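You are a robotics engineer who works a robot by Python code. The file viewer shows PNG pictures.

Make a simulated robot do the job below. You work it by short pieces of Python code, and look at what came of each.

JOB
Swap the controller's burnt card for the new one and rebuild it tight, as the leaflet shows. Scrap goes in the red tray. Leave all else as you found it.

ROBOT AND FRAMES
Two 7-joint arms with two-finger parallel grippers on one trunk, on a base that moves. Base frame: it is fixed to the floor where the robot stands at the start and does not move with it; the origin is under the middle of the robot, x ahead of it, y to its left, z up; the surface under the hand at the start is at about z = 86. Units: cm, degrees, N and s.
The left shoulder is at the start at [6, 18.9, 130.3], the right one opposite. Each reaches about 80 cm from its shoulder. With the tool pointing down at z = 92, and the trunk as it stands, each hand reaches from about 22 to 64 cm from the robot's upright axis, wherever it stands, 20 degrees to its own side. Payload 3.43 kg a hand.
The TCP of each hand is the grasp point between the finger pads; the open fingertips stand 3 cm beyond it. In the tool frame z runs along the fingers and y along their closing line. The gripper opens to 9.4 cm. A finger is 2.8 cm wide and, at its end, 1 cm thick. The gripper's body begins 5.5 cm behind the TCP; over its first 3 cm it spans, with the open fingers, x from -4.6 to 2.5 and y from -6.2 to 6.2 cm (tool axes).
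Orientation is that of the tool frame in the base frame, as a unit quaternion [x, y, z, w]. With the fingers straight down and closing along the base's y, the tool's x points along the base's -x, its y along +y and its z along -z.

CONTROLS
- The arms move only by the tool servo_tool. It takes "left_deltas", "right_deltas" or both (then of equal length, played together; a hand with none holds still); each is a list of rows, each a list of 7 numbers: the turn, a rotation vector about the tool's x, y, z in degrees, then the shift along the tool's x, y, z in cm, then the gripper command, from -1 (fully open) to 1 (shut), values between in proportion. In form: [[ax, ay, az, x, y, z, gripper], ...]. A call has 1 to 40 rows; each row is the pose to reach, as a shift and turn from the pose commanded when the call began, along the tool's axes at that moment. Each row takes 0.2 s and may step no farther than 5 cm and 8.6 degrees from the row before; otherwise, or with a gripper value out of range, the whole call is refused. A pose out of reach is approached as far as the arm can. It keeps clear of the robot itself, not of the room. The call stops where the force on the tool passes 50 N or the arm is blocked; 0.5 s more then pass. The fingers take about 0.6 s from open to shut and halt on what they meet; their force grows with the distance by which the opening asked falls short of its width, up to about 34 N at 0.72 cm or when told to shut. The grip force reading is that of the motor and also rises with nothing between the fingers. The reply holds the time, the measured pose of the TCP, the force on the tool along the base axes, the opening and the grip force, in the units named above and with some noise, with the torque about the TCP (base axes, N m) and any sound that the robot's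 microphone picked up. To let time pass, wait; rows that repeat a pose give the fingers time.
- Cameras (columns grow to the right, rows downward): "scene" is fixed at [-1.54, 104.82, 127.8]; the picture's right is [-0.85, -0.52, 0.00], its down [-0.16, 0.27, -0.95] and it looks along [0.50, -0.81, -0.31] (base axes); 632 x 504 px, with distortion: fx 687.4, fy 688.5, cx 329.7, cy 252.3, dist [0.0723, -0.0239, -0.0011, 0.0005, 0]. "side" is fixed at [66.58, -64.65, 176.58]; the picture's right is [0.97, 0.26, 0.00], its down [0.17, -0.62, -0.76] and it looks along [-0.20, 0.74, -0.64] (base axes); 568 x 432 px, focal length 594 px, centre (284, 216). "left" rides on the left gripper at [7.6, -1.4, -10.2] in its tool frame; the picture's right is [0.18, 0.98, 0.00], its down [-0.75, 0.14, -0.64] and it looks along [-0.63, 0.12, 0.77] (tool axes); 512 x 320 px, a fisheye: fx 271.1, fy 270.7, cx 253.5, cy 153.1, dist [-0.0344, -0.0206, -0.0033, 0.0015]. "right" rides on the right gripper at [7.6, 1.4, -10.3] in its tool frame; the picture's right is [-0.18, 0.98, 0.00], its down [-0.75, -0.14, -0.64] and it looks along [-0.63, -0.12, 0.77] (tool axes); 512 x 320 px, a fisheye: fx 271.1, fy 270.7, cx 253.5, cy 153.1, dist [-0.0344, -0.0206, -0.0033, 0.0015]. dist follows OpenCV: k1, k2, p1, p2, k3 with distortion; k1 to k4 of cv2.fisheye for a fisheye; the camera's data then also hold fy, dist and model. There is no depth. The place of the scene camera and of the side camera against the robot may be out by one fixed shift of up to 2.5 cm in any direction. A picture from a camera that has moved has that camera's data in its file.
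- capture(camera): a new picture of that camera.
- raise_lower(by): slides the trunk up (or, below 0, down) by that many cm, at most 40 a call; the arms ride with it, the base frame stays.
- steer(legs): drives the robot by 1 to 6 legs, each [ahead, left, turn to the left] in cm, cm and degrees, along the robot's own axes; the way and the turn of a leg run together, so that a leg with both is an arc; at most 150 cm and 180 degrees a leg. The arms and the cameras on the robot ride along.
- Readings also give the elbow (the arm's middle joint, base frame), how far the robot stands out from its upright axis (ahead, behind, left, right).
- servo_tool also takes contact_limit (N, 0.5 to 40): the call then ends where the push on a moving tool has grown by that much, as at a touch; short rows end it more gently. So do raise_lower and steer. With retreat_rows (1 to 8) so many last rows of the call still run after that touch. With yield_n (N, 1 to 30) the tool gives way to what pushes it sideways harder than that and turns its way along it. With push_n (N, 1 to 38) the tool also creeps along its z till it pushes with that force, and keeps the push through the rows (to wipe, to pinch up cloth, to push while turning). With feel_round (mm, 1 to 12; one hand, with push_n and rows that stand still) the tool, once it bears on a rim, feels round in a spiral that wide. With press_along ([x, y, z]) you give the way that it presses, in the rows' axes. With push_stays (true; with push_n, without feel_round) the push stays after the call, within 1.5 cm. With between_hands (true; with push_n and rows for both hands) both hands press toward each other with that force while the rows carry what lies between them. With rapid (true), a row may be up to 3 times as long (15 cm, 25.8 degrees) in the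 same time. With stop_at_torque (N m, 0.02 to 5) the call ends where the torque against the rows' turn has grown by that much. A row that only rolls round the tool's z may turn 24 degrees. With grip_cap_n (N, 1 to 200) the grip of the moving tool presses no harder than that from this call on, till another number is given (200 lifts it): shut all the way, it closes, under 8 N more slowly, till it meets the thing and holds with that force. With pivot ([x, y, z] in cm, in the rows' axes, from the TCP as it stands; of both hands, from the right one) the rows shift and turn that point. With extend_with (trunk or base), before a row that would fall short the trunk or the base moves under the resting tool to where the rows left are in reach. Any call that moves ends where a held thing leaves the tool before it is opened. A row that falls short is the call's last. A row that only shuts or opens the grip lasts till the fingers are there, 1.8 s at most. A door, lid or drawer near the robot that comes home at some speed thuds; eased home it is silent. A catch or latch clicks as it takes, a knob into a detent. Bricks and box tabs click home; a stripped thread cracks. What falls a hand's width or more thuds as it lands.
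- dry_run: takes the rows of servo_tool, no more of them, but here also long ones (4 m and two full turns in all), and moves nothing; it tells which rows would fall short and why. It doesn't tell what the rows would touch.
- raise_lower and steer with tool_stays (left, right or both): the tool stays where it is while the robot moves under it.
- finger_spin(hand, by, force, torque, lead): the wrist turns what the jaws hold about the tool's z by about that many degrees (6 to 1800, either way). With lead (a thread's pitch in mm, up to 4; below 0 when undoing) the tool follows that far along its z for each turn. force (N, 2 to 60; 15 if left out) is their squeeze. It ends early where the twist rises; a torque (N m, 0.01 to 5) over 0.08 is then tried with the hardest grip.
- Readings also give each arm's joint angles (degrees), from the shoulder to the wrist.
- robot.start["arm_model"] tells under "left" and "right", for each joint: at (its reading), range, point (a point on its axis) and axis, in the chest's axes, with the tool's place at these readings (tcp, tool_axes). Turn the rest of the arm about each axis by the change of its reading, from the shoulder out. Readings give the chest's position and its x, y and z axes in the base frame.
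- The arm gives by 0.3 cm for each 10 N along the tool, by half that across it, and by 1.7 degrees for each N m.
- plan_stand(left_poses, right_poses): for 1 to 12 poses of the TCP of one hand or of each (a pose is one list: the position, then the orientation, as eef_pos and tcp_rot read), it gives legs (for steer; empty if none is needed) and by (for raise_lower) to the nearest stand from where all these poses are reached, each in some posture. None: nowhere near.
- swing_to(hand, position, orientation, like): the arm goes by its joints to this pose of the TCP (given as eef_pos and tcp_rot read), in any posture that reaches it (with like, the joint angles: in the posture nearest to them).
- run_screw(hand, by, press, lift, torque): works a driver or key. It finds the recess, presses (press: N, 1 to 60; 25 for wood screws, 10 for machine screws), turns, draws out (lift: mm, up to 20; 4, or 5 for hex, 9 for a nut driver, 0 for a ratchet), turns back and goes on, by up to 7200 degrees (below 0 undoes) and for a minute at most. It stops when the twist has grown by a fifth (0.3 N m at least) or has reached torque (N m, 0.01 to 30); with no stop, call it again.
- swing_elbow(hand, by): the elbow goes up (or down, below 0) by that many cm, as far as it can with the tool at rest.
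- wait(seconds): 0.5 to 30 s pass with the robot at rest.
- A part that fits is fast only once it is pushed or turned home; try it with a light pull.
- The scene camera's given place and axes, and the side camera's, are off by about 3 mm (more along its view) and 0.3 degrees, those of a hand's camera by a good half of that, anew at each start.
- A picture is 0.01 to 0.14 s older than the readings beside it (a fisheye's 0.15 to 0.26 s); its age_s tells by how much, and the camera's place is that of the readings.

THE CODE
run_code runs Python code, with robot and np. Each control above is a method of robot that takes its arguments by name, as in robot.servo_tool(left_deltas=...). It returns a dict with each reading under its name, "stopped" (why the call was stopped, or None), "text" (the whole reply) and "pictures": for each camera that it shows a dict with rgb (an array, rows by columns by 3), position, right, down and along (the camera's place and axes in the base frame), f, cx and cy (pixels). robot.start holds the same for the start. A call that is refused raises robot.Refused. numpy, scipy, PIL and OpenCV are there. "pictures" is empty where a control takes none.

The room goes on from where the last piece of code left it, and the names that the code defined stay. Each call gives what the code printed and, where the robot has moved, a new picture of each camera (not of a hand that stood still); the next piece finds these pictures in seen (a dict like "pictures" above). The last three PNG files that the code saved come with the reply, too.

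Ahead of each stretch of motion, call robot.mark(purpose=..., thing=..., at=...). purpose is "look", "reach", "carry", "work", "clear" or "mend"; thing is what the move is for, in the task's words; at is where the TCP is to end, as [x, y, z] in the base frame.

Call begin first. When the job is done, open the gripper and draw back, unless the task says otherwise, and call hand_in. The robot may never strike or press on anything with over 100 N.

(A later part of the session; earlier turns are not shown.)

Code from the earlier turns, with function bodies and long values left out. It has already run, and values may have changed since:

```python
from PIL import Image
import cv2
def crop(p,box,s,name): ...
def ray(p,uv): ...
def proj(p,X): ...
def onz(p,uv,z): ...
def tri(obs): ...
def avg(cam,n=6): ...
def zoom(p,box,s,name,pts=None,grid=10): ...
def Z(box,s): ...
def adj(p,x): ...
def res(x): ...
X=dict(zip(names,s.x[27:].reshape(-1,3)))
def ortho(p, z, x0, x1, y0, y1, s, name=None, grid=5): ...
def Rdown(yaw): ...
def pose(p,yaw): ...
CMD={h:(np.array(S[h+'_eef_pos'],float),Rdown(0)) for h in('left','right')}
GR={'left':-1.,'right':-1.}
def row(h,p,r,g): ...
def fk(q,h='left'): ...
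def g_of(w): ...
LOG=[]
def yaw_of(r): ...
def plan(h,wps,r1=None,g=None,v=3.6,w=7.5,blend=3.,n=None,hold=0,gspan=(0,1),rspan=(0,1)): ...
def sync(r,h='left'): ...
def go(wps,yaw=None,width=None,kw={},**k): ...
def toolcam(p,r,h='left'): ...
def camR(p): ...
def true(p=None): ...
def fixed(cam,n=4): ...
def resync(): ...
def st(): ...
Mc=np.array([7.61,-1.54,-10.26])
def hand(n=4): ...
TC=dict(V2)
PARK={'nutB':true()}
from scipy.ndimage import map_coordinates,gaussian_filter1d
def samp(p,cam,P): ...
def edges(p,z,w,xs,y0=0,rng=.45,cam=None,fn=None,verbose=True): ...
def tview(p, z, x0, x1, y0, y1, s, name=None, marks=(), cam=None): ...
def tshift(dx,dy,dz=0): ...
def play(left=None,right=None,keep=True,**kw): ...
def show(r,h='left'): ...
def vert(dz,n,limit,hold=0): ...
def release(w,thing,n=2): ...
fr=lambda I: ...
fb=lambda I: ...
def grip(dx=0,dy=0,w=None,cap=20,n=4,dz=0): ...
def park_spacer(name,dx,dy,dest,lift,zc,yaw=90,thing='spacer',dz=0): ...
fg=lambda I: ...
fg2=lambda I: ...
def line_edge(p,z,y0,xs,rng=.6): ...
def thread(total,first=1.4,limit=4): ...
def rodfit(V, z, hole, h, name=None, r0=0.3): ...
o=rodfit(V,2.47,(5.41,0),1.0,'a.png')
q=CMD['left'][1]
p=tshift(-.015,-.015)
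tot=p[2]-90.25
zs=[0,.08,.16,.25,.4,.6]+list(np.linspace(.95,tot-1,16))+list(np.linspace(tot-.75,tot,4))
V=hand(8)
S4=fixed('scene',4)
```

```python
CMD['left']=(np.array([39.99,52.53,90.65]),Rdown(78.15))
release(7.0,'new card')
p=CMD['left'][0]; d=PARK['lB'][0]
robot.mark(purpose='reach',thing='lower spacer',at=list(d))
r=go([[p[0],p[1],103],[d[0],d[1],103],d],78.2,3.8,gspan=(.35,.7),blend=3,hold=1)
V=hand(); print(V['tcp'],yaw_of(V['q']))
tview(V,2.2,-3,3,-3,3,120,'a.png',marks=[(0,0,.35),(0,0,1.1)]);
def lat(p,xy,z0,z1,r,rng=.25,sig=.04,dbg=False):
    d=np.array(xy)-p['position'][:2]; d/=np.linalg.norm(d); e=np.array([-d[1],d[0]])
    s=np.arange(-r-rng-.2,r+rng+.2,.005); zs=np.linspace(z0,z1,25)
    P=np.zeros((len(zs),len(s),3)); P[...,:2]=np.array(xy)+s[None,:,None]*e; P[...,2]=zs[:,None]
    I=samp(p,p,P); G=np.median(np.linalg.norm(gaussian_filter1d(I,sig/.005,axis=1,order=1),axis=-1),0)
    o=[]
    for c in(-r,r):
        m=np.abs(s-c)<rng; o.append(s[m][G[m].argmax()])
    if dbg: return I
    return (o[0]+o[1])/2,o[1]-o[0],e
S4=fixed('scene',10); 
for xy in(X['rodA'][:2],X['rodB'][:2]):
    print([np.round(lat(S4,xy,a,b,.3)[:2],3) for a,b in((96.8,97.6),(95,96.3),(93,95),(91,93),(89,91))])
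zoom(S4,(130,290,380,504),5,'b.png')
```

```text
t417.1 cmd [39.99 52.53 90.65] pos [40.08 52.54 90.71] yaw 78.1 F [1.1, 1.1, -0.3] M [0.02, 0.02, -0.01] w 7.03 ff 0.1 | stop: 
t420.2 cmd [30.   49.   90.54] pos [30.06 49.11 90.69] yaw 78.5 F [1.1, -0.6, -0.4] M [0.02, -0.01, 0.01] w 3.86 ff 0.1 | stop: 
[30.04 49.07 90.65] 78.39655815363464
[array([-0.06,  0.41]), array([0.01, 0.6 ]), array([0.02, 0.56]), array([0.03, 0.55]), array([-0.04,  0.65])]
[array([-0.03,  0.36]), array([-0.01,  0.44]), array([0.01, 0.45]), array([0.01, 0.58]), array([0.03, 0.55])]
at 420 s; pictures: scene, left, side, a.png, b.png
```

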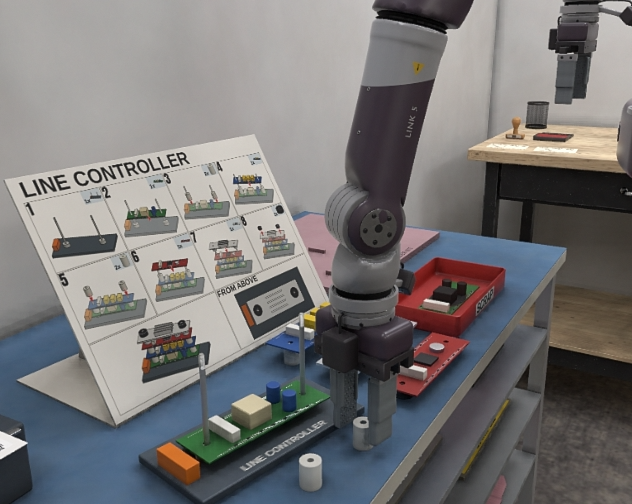

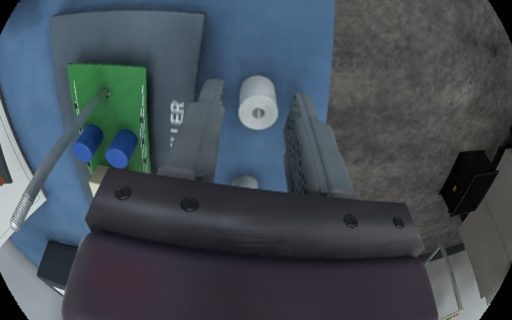

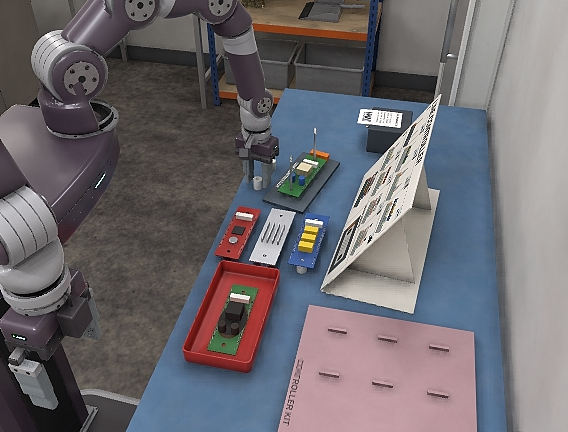

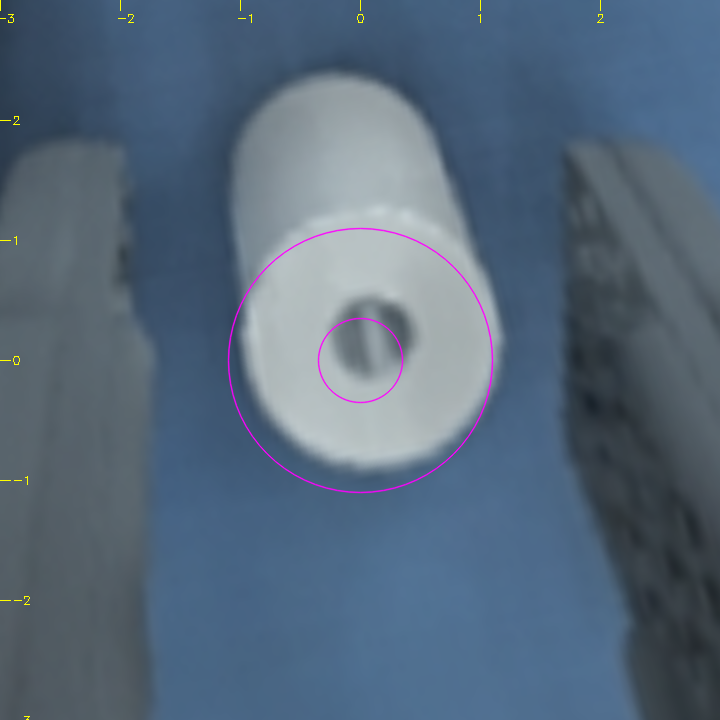

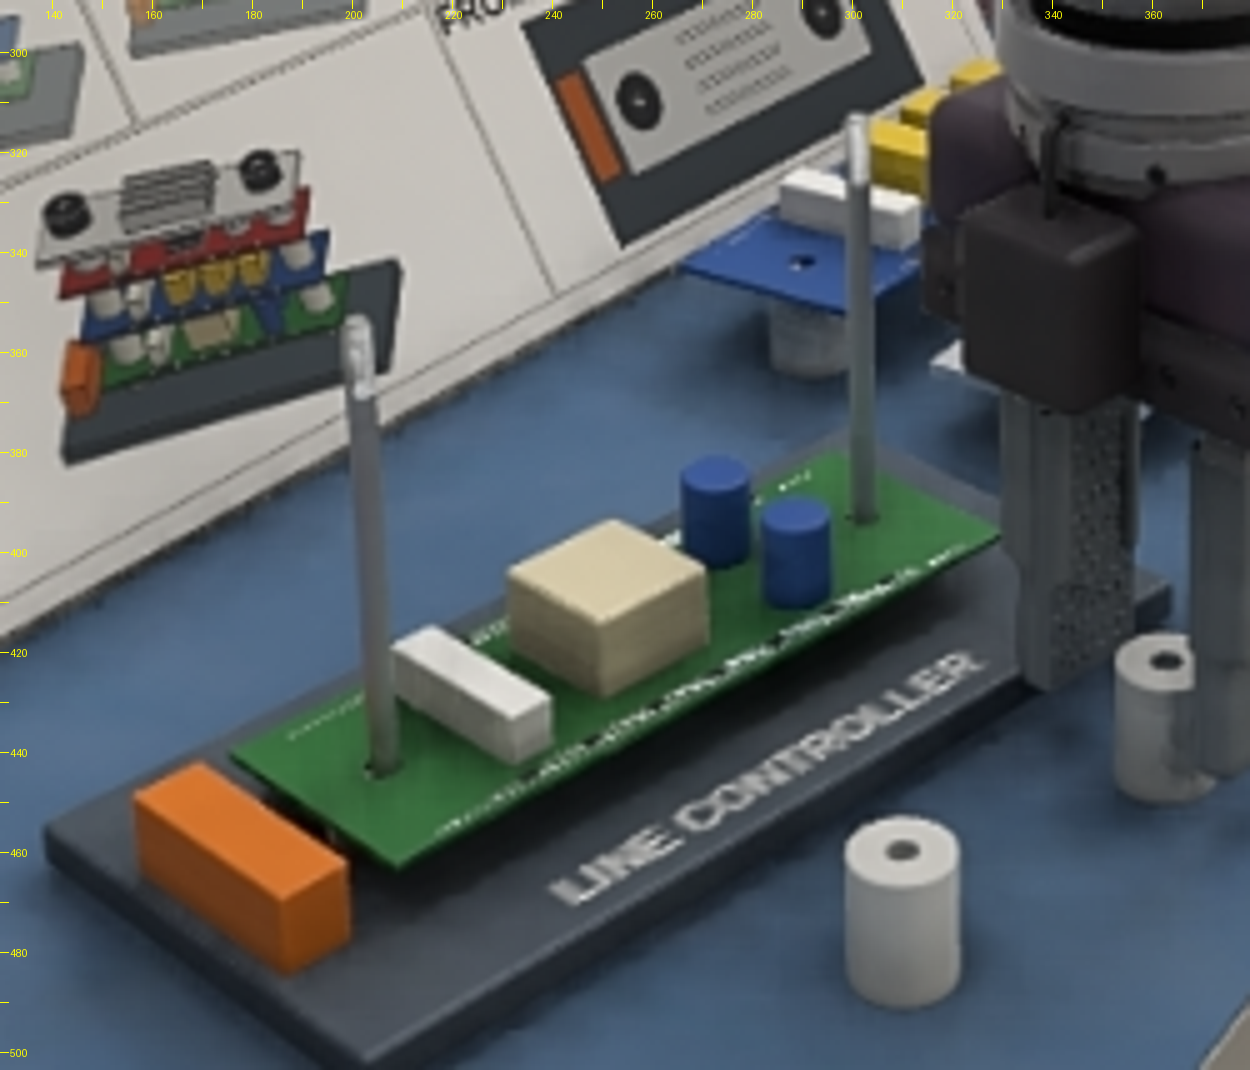

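```python
grip(.1,.1,2.9,cap=15)
p=CMD['left'][0]; tB=np.array([38.87,47.23])
robot.mark(purpose='carry',thing='lower spacer',at=[*tB,93.35])
r=go([[p[0],p[1],106.5],[*tB,106.5],[*tB,103.8]],blend=2.5,hold=1)
def latview(p,xy,z0,z1,s=100,half=2.,marks=()):
    d=np.array(xy)-p['position'][:2]; d/=np.linalg.norm(d); e=np.array([-d[1],d[0]])
    ss=half-(np.arange(int(2*half*s))+.5)/s; zs=z1-(np.arange(int((z1-z0)*s))+.5)/s
    P=np.zeros((len(zs),len(ss),3)); P[...,:2]=np.array(xy)+ss[None,:,None]*e; P[...,2]=zs[:,None]
    im=np.ascontiguousarray(np.clip(samp(p,p,P),0,255).astype(np.uint8))
    for m in marks:
        u=int(round((half-m)*s-.5))
        im[::8,u]=(255,0,255)
    for z in np.arange(np.ceil(z0),z1): cv2.putText(im,'%g'%z,(2,int((z1-z)*s)+4),0,.4,(255,255,0))
    return im
V=hand(8); S4=fixed('scene',10); print(V['tcp'],yaw_of(V['q']),np.degrees(V['q'].apply([0,0,1])[:2]))
a=latview(S4,X['rodB'][:2],92,103,marks=(-1.1,-.3,.3,1.1)); b=latview(V,V['tcp'][:2],87,103,s=100,marks=(-1.1,-.3,.3,1.1))
Image.fromarray(np.hstack([np.vstack([a,np.zeros((500,400,3),np.uint8)]),b])).save('b.png')
tview(V,2.35,-3,5,-3,3,120,'a.png',marks=[(0,0,.35),(0,0,1.1)]);
```

```text
t422.1 cmd [29.88 48.92 90.54] pos [29.95 48.92 90.6 ] yaw 78.4 F [0.5, 0.1, -0.3] M [0.0, 0.0, -0.01] w 2.12 ff 12.7 | stop: 
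t424.7 cmd [ 38.87  47.23 103.8 ] pos [ 39.09  47.24 103.89] yaw 78.4 F [-1.2, 0.2, -0.6] M [-0.02, 0.01, 0.0] w 2.12 ff 13.3 | stop: 
[ 38.96  47.39 103.77] 78.38772711967397 [0.11 0.02]
at 425 s; pictures: scene, left, side, b.png, a.png
```

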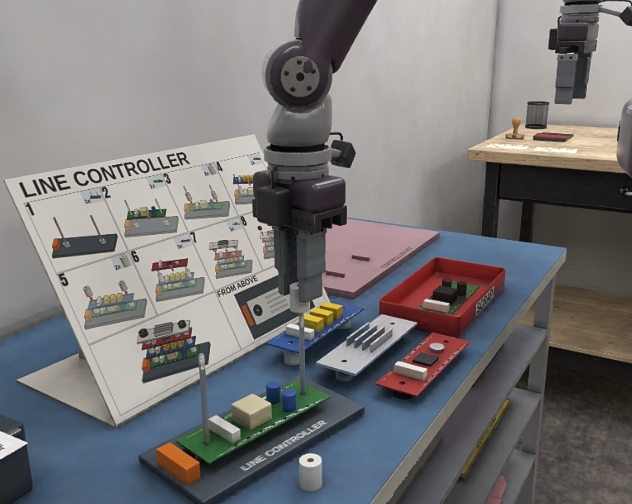

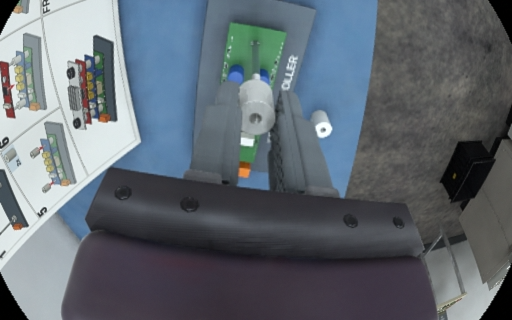

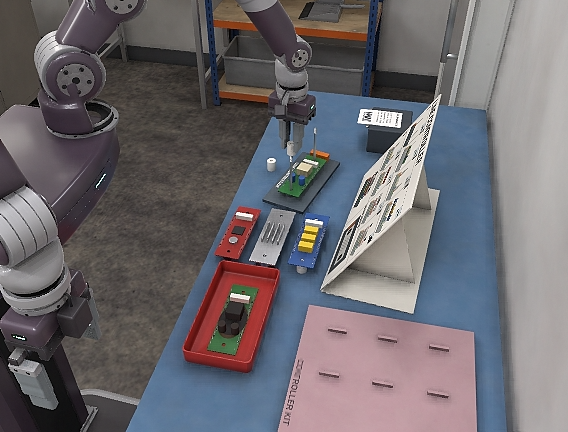

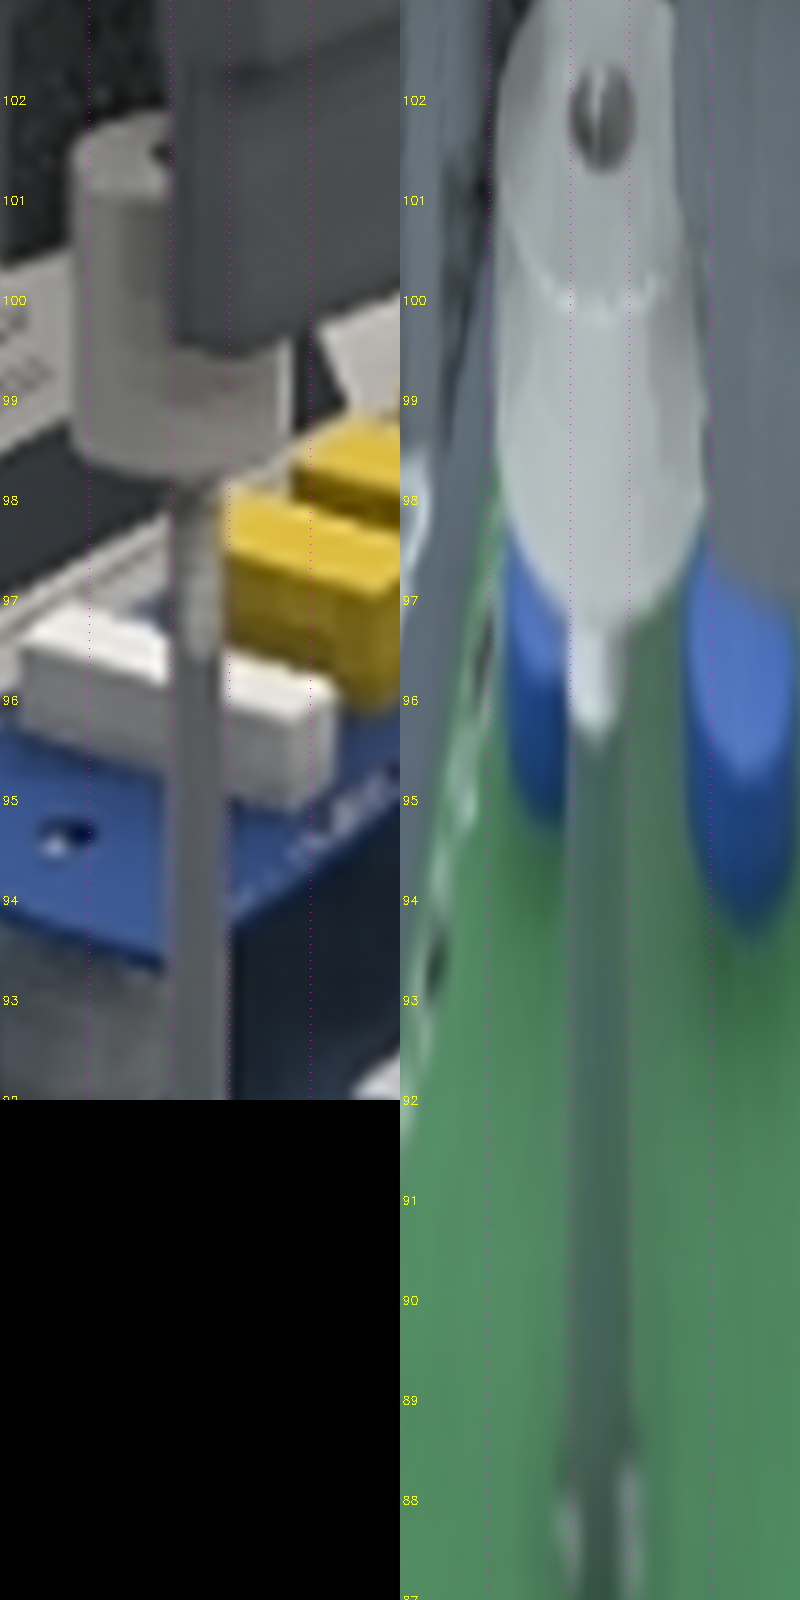

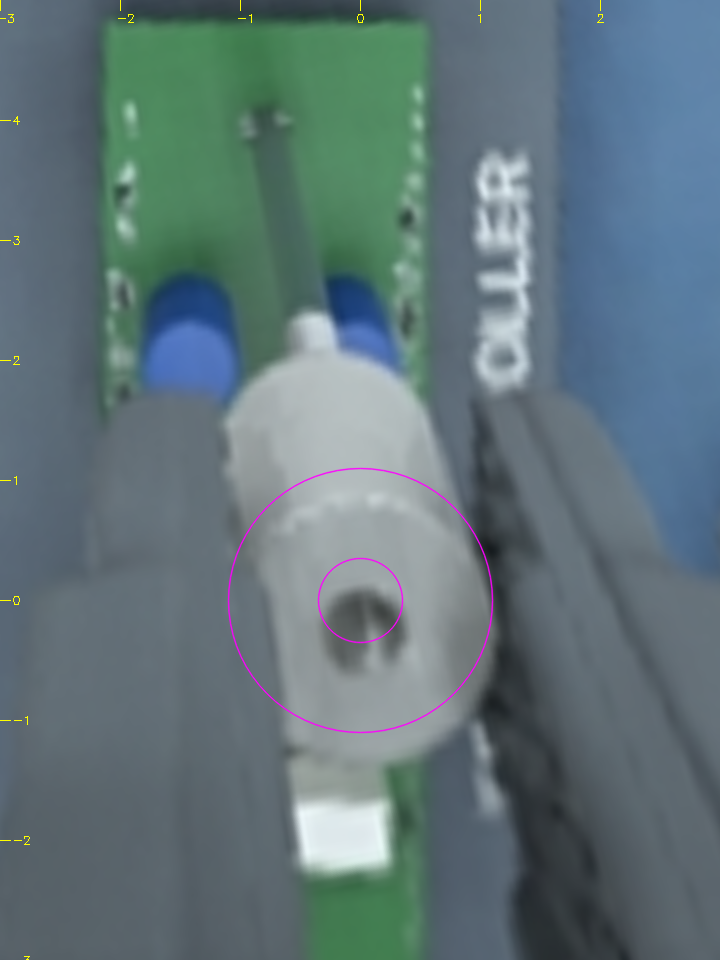

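```python
def down(dx,dy,zs,limit=4,yaw=None):
    p,q=CMD['left']; p=p+[dx,dy,0]; q=q if yaw is None else Rdown(yaw)
    return play(left=[(p-[0,0,z],q,GR['left']) for z in zs],contact_limit=limit)
def look_spacer(key,name='b.png',zlo=93,zhi=101.5):
    V=hand(8); S4=fixed('scene',10); print(V['tcp'],yaw_of(V['q']),np.degrees(V['q'].apply([0,0,1])[:2]))
    xy=X[key][:2]; e=np.array([.826,.564]) if key=='rodB' else np.array([.726,.688])
    xy=xy+e*.02
    a=latview(S4,xy,zlo,zhi,s=130,half=1.8,marks=(-1.1,-.3,.3,1.1)); b=latview(V,V['tcp'][:2],zlo-2,zhi-2,s=130,half=1.8,marks=(-1.1,-.3,.3,1.1))
    Image.fromarray(np.hstack([a,b])).save(name)
    zt=V['tcp'][2]
    return V,S4,xy
r=down(-.06,-.2,[.1,.25,.4,.6,.8,1.1,1.4,1.4])
V,S4,xy=look_spacer('rodB')
print('scene spacer',lat(S4,xy,97.5,98,1.1)[:2],'hand spacer',lat(V,V['tcp'][:2],97.3,97.8,1.1)[:2],'hand rod',lat(V,V['tcp'][:2],90,93,.3)[:2])
```

```text
t426.6 cmd [ 38.81  47.03 102.4 ] pos [ 39.05  47.03 102.38] yaw 78.4 F [-0.2, 0.4, -0.6] M [-0.01, 0.02, 0.03] w 2.12 ff 12.8 | stop: 
[ 39.02  47.2  102.41] 78.3916836630849 [0.09 0.1 ]
scene spacer (np.float64(0.03999999999996606), np.float64(2.159999999999954)) hand spacer (np.float64(0.004999999999966809), np.float64(2.0799999999999557)) hand rod (np.float64(-0.10749999999999943), np.float64(0.5450000000000005))
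at 427 s; pictures: scene, left, side, b.png
```

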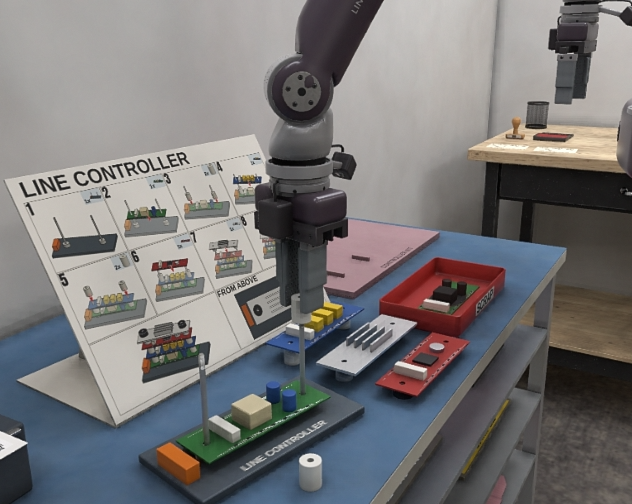

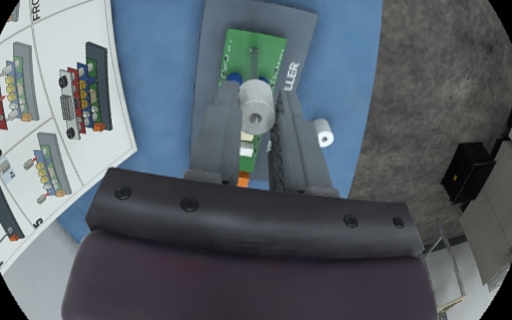

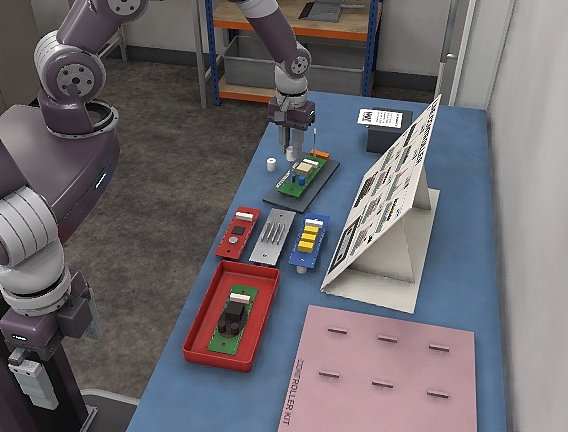

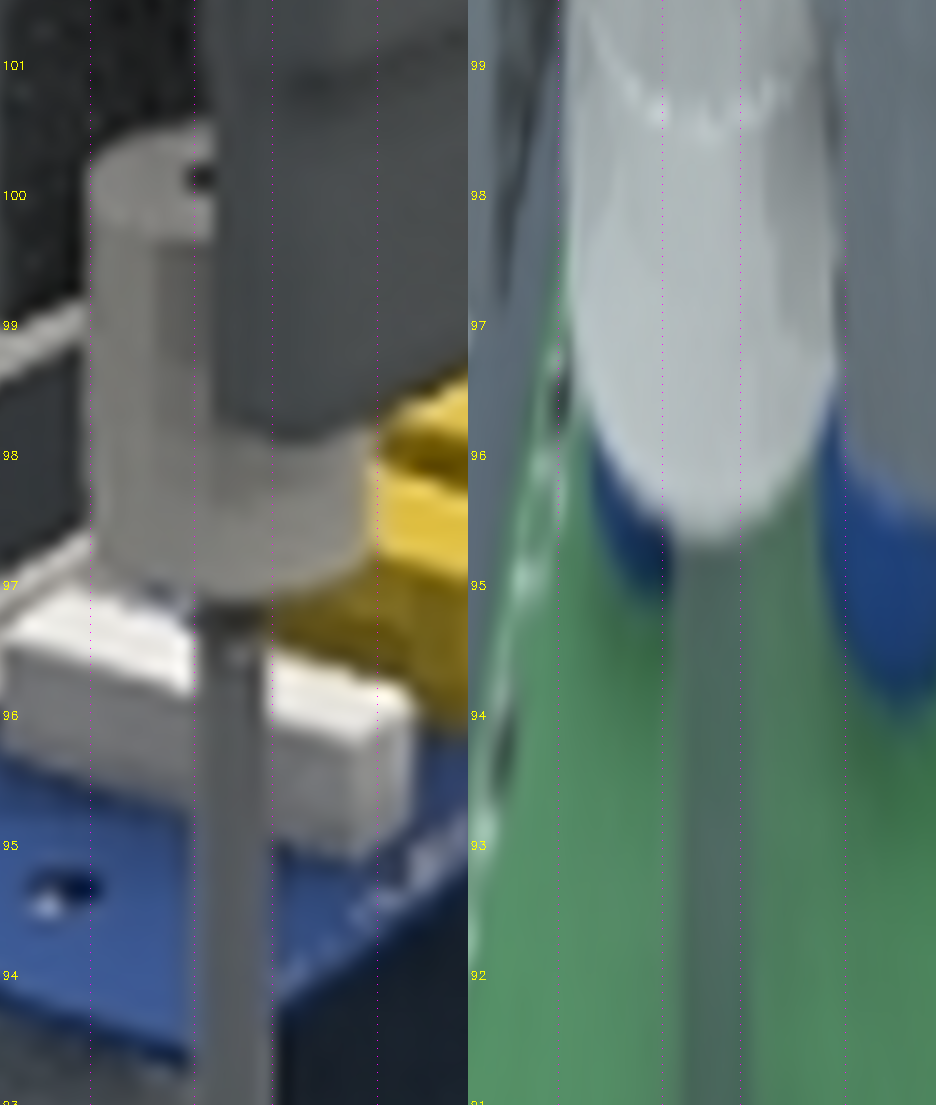

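```python
r=down(.075,-.09,[.05,.15,.25,.25])
V,S4,xy=look_spacer('rodB')
print('scene spacer',lat(S4,xy,97.3,97.8,1.1)[:2],'hand spacer',lat(V,V['tcp'][:2],97.1,97.6,1.1)[:2],'hand rod',lat(V,V['tcp'][:2],90,93,.3)[:2],r['left_joint angles'])
print([l['left_joint angles'] for l in LOG[-3:]])
```

```text
t427.7 cmd [ 38.88  46.94 102.15] pos [ 39.01  46.96 102.31] yaw 78.4 F [-0.2, -0.1, -0.1] M [-0.04, -0.03, -0.01] w 2.12 ff 12.7 | stop: 
[ 38.91  46.98 102.16] 78.28567075321565 [-0.02 -0.03]
scene spacer (np.float64(0.009999999999966702), np.float64(2.159999999999954)) hand spacer (np.float64(0.012499999999966649), np.float64(2.0949999999999553)) hand rod (np.float64(-0.03999999999999937), np.float64(0.6400000000000006)) [40.4, 41.1, 28.4, 80.1, 0.1, 30.3, 37.9]
[[40.7, 39.3, 27.6, 80.8, 0.1, 32.1, 37.6], [40.6, 40.9, 28.3, 80.2, 0.1, 30.5, 37.8], [40.4, 41.1, 28.4, 80.1, 0.1, 30.3, 37.9]]
at 428 s; pictures: scene, side, b.png
```

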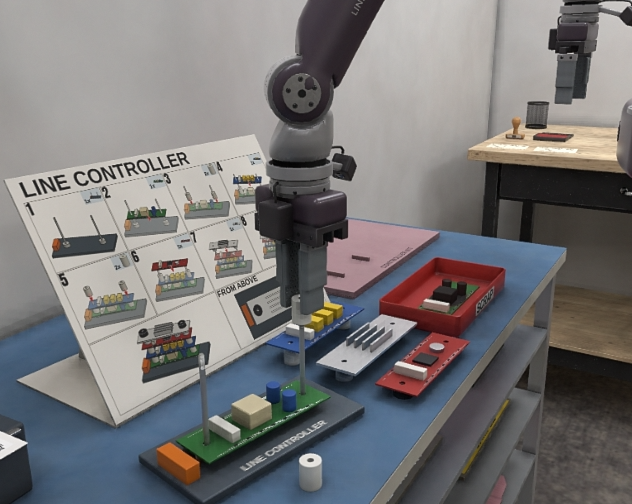

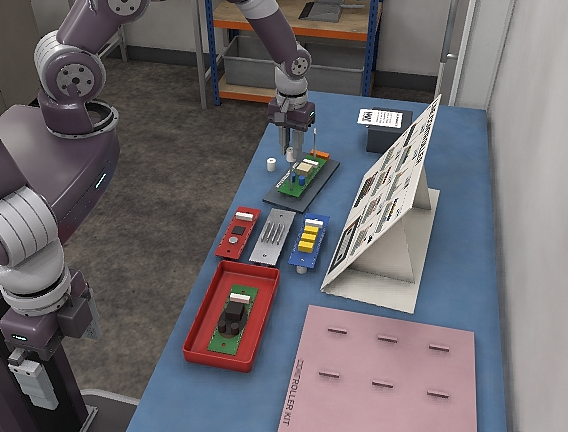

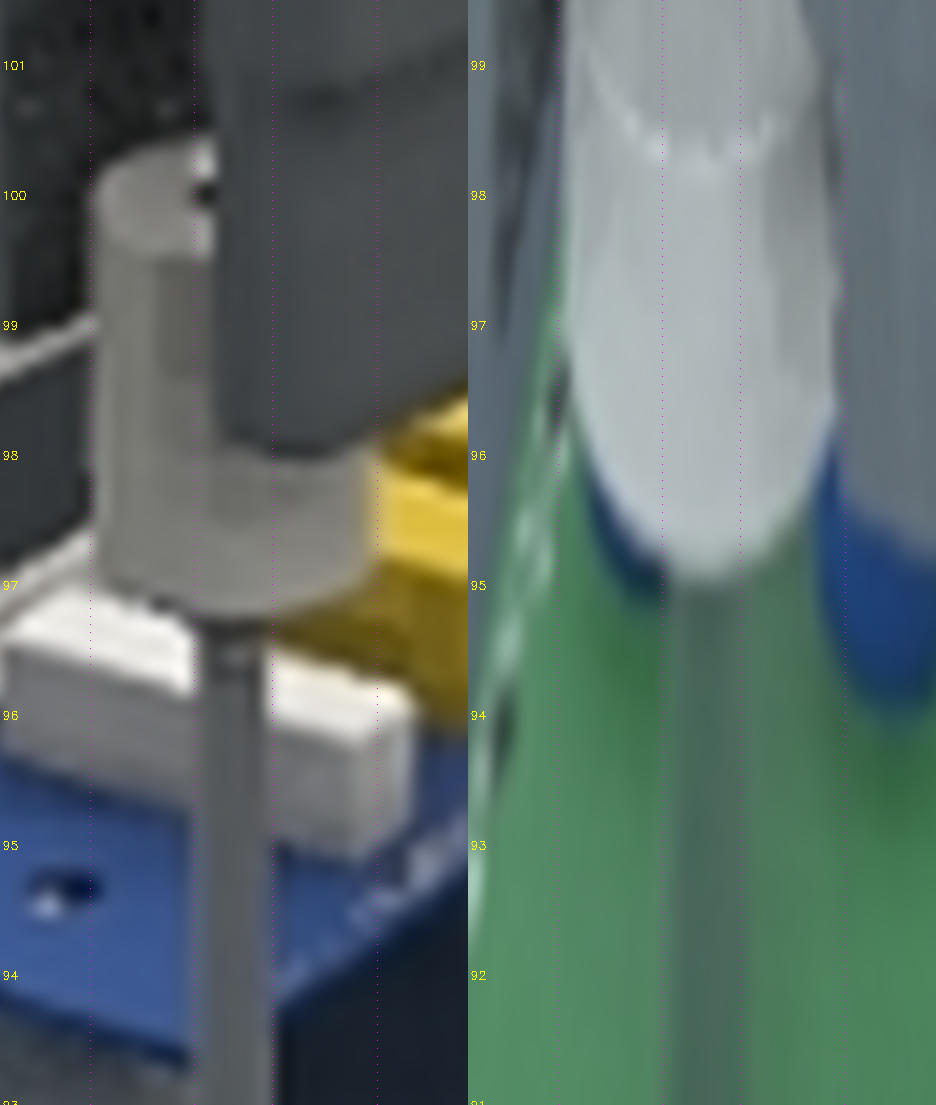

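```python
def slide(dx,dy,zend,limit=4,yaw=None,first=(.08,.18,.3,.45,.65,.9)):
    tot=CMD['left'][0][2]-zend
    n=int(np.ceil((tot-.75-first[-1])/.5))
    zs=list(first)+list(np.linspace(first[-1],tot-.75,n+1)[1:])+list(np.linspace(tot-.75,tot,4)[1:])
    return down(dx,dy,zs,limit,yaw)
r=slide(.035,-.04,92.95)
S4=fixed('scene',4); zoom(S4,(230,280,380,430),6,'b.png')
```

```text
t429.4 cmd [ 38.92  46.9  101.81] pos [ 39.    46.91 101.8 ] yaw 78.4 F [-1.1, 2.2, 0.2] M [0.08, 0.03, 0.01] w 2.12 ff 12.7 | stop: stopped in row 6 (left hand): the force on the tool changed by as much as was asked; the c
at 429 s; pictures: scene, left, side, b.png
```

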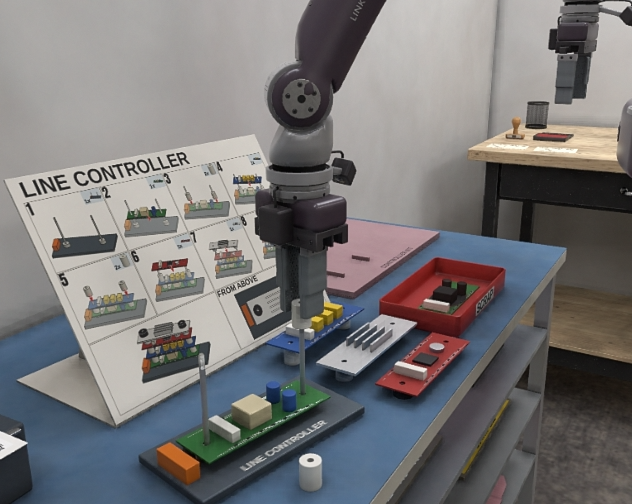

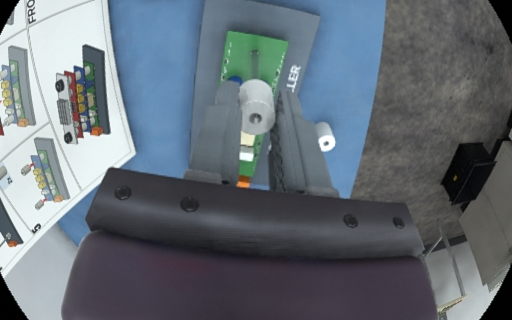

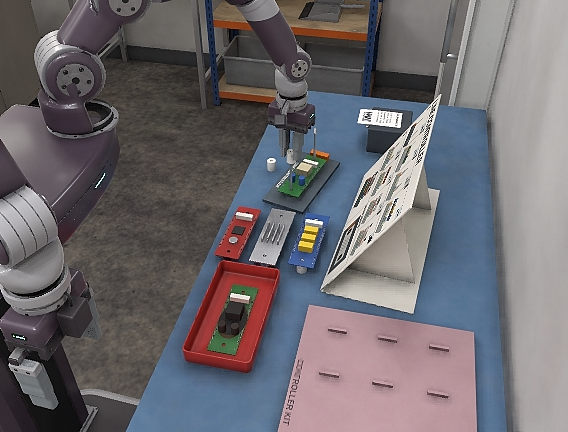

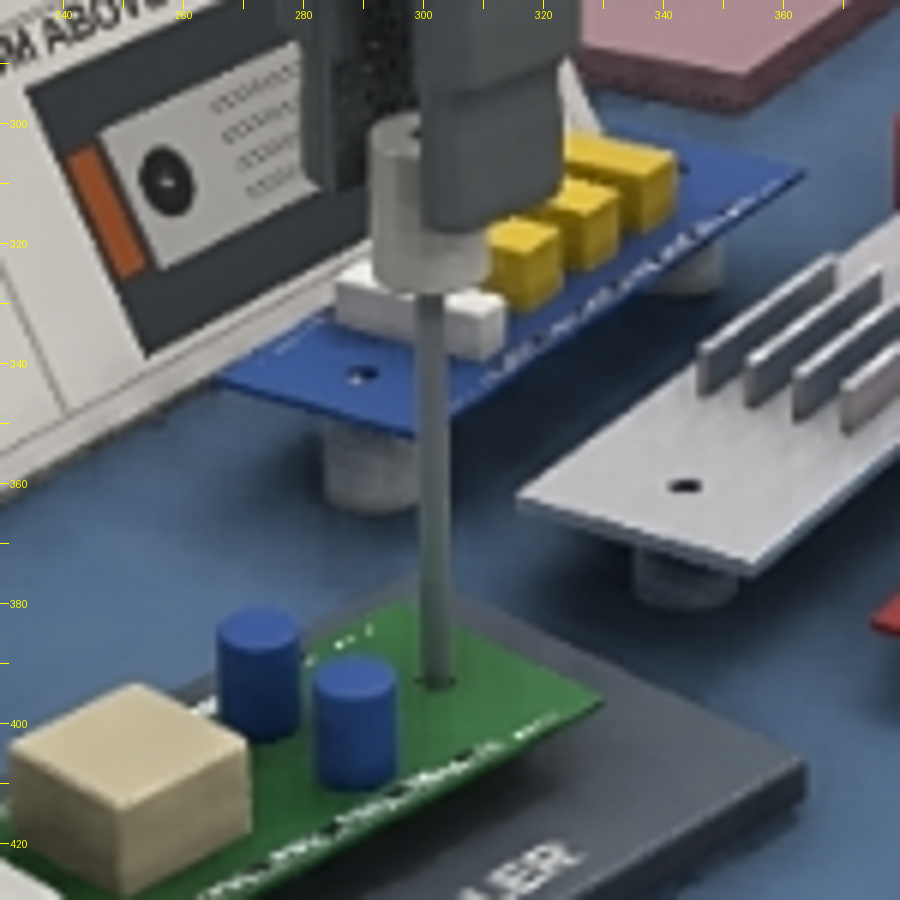

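```python
V,S4,xy=look_spacer('rodB')
print('scene spacer',lat(S4,xy,97.0,97.5,1.1)[:2],'hand spacer',lat(V,V['tcp'][:2],96.8,97.3,1.1)[:2],'hand rod',lat(V,V['tcp'][:2],90,93,.3)[:2],r['left_joint angles'])
tview(V,2.15,-3,5,-3,3,120,'a.png',marks=[(0,0,.35),(0,0,1.1)]);
tview(V,13.55,-3,3,-4,4,120,'c.png',marks=[(0,0,.35)]);
```

```text
[ 39.09  46.94 101.81] 78.42512712447714 [0.06 0.07]
scene spacer (np.float64(-3.3084646133829665e-14), np.float64(2.199999999999953)) hand spacer (np.float64(0.002499999999966862), np.float64(2.0949999999999553)) hand rod (np.float64(-0.014999999999999347), np.float64(0.5500000000000005)) [40.3, 41.8, 28.5, 79.7, -0.2, 29.9, 38.3]
at 429 s; pictures: b.png, a.png, c.png
```

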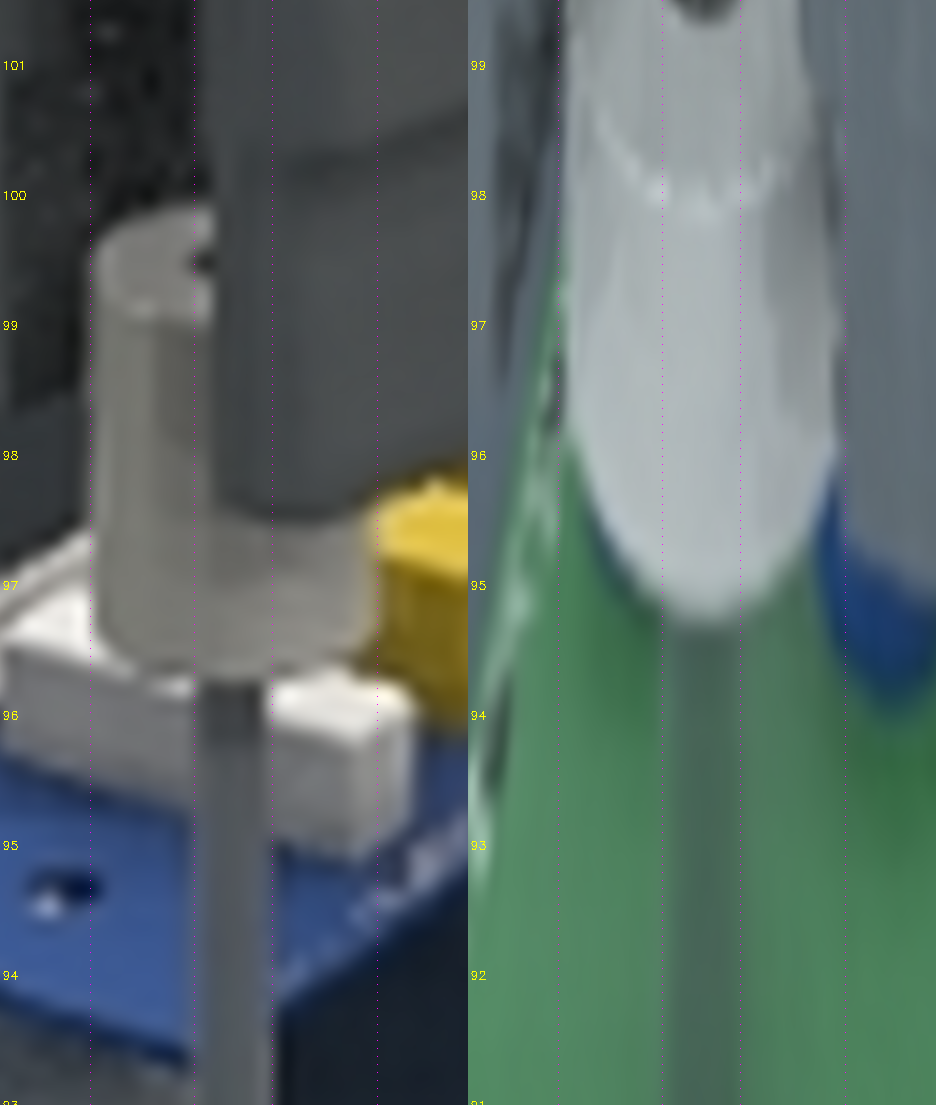

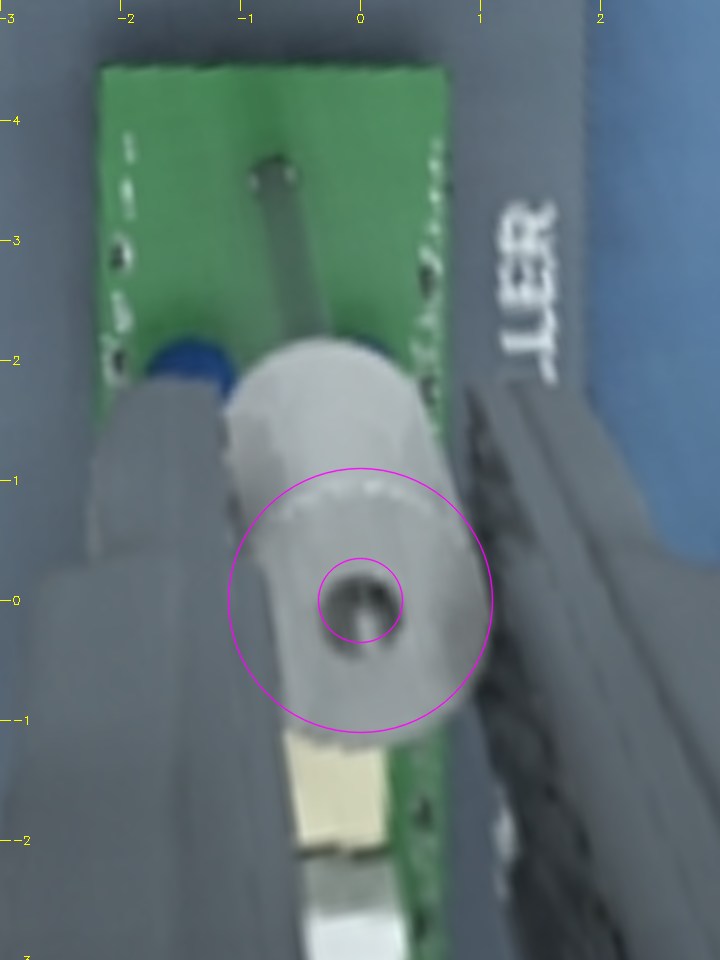

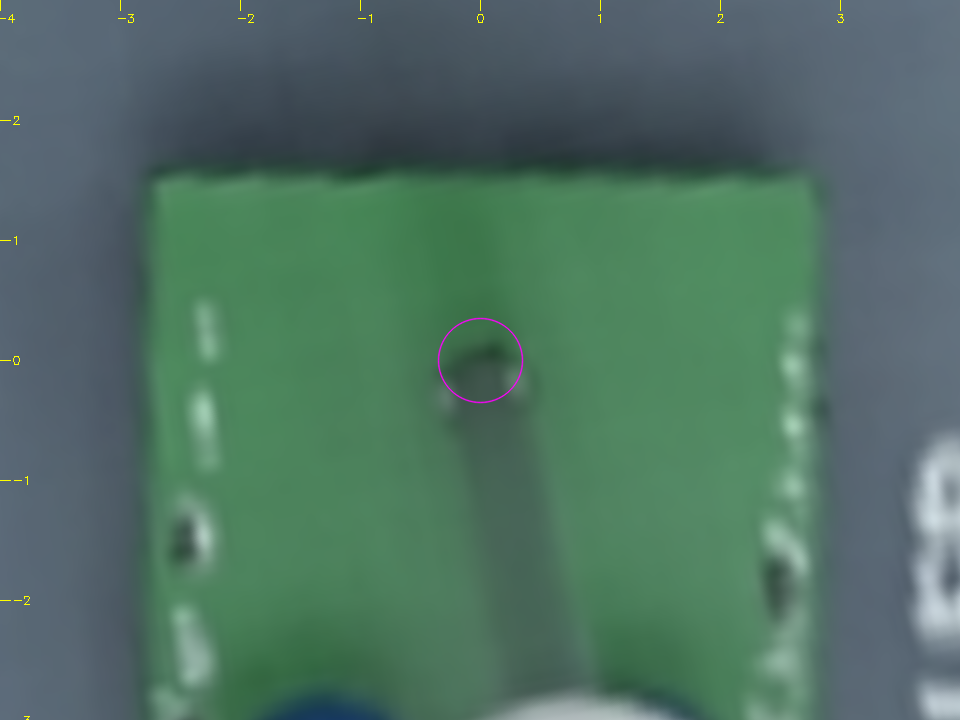

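```python
def sweep(ds,push=2.,hold=2):
    p,q=CMD['left']; z0=p[2]
    pl=[(p+[d[0],d[1],0],q,GR['left']) for d in ds]; pl+=[pl[-1]]*hold
    r=robot.servo_tool(left_deltas=[row('left',*x) for x in pl],push_n=push); LOG.append(r)
    t,_=true(); c=pl[-1][0].copy(); c[2]=(t[2]+r['left_eef_pos'][2])/2; CMD['left']=(c,q); show(r); print('   sank %.2f'%(z0-c[2]))
    return r,z0-c[2]
robot.mark(purpose='work',thing='lower spacer',at=[38.85,47.05,101.3])
u=np.array([-.45,.89])
r,sank=sweep([u*k for k in(.03,.06,.09,.12,.15,.18)])
```

```text
t431.2 cmd [ 38.84  47.06 101.63] pos [ 39.04  47.19 101.65] yaw 78.4 F [0.3, -0.6, 0.1] M [-0.03, -0.01, 0.01] w 2.12 ff 12.3 | stop: 
   sank 0.18
at 431 s; pictures: scene, side
```

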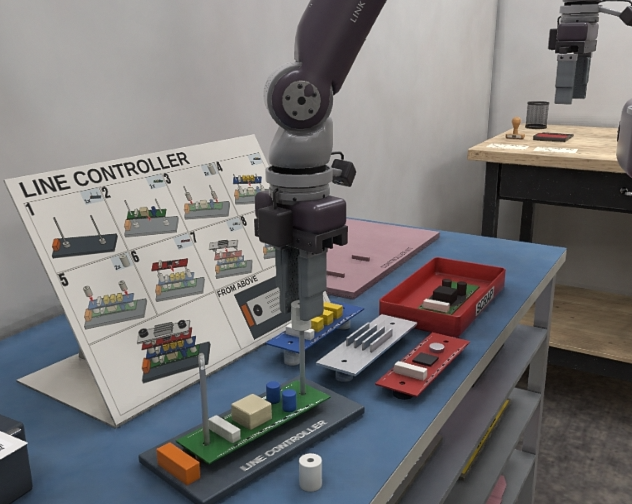

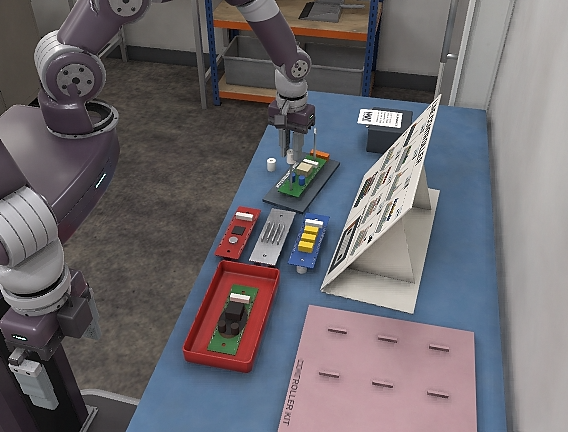

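```python
V=hand(6); tview(V,101.63-88.25,-3,3,-4,4,100,'c.png',marks=[(-.13,0,.35)]);
robot.mark(purpose='carry',thing='lower spacer',at=[38.85,47.05,93.2])
r=slide(0,0,92.95,limit=5)
S4=fixed('scene',4); zoom(S4,(230,280,380,430),6,'b.png'); st();
```

```text
t436.8 cmd [38.84 47.06 93.3 ] pos [39.01 47.12 93.21] yaw 78.4 F [0.3, 1.0, 1.0] M [0.0, -0.01, -0.02] w 2.12 ff 12.8 | stop: stopped in row 24 (left hand): the force on the tool changed by as much as was asked; the 
   true [38.98 47.11 93.39] yaw 78.33 lean [0.13 0.04]
at 437 s; pictures: scene, left, side, c.png, b.png
```

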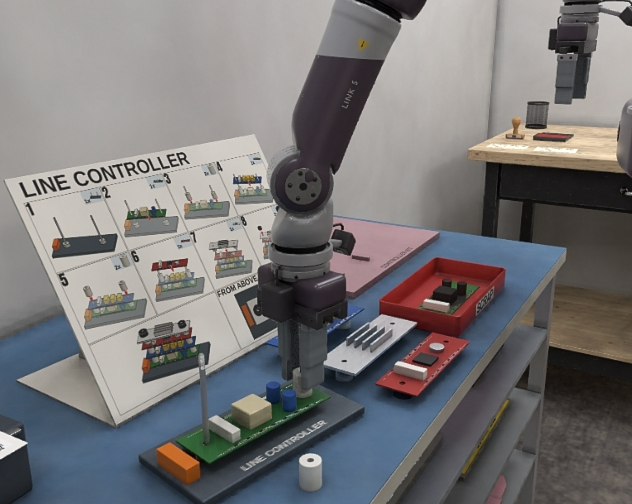

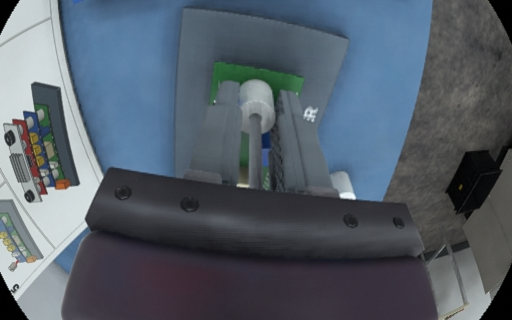

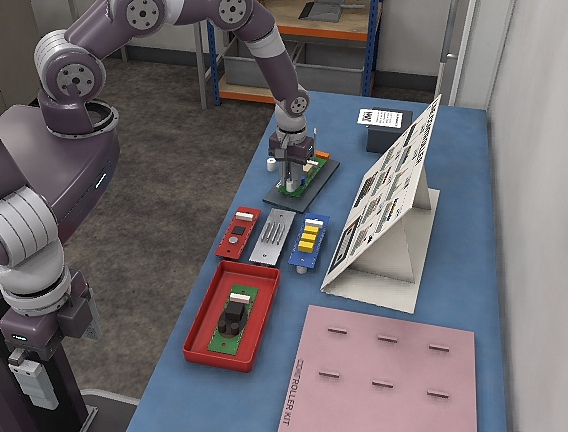

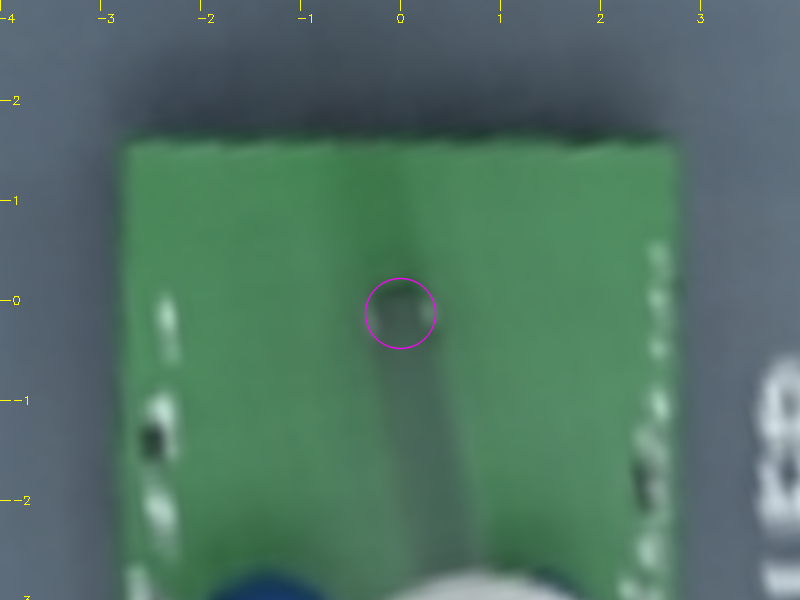

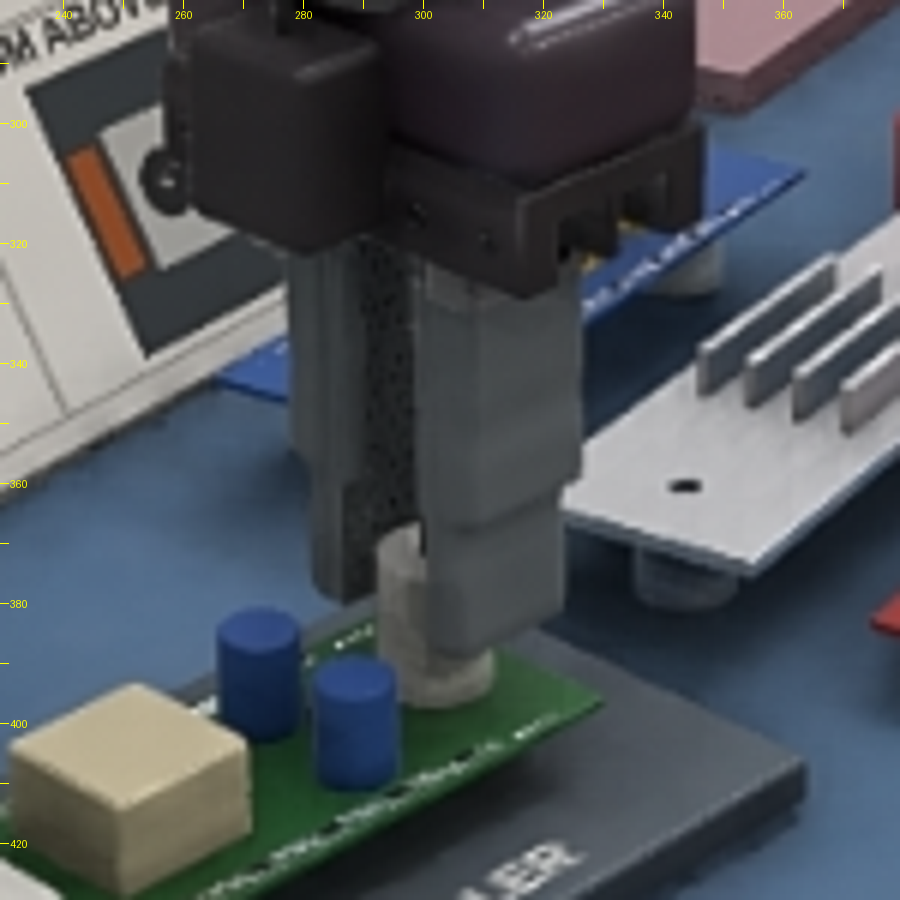

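```python
release(3.8,'lower spacer')
p=CMD['left'][0]; d=PARK['lA'][0]+[0,0,-.05]
robot.mark(purpose='reach',thing='other lower spacer',at=list(d))
r=go([[p[0],p[1],103.2],[d[0],d[1],103.2],d],78.0,blend=2.2,hold=1)
V=hand(); print(V['tcp'],yaw_of(V['q']))
def hole(V,z,c0=(0,0),r=.35,dark=True,rng=.35):
    # centre of a round hole by the radial gradient on its rim
    best=None; th=np.linspace(0,2*np.pi,36,endpoint=False); U=np.stack([np.cos(th),np.sin(th)],1)
    gx=np.arange(-rng,rng+.001,.01); C=np.stack(np.meshgrid(gx+c0[0],gx+c0[1],indexing='ij'),-1).reshape(-1,2)
    def ring(rr):
        P=C[:,None]+rr*U[None]; P=np.concatenate([P,np.full(P.shape[:2]+(1,),z)],-1); return samp(V,TC,P)
    d=ring(r+.06)-ring(r-.06)
    sc=np.sqrt(np.linalg.norm(d,axis=-1)).mean(1)
    return C[sc.argmax()]
h=hole(V,2.2); print(h)
tview(V,2.2,-3,3,-3,3,120,'a.png',marks=[(*h,.35),(*h,1.1),(0,0)]);
```

```text
t437.6 cmd [38.84 47.06 93.3 ] pos [38.86 46.94 93.15] yaw 78.4 F [0.2, -0.8, -0.4] M [0.03, -0.01, -0.02] w 3.82 ff 0.1 | stop: 
t441.3 cmd [31.   57.5  90.65] pos [31.01 57.44 90.5 ] yaw 78.4 F [-0.2, -0.1, -0.1] M [0.0, -0.01, 0.0] w 3.82 ff 0.1 | stop: 
[31.02 57.58 90.62] 78.4048560449951
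[-0.17  0.02]
at 441 s; pictures: scene, left, side, a.png
```

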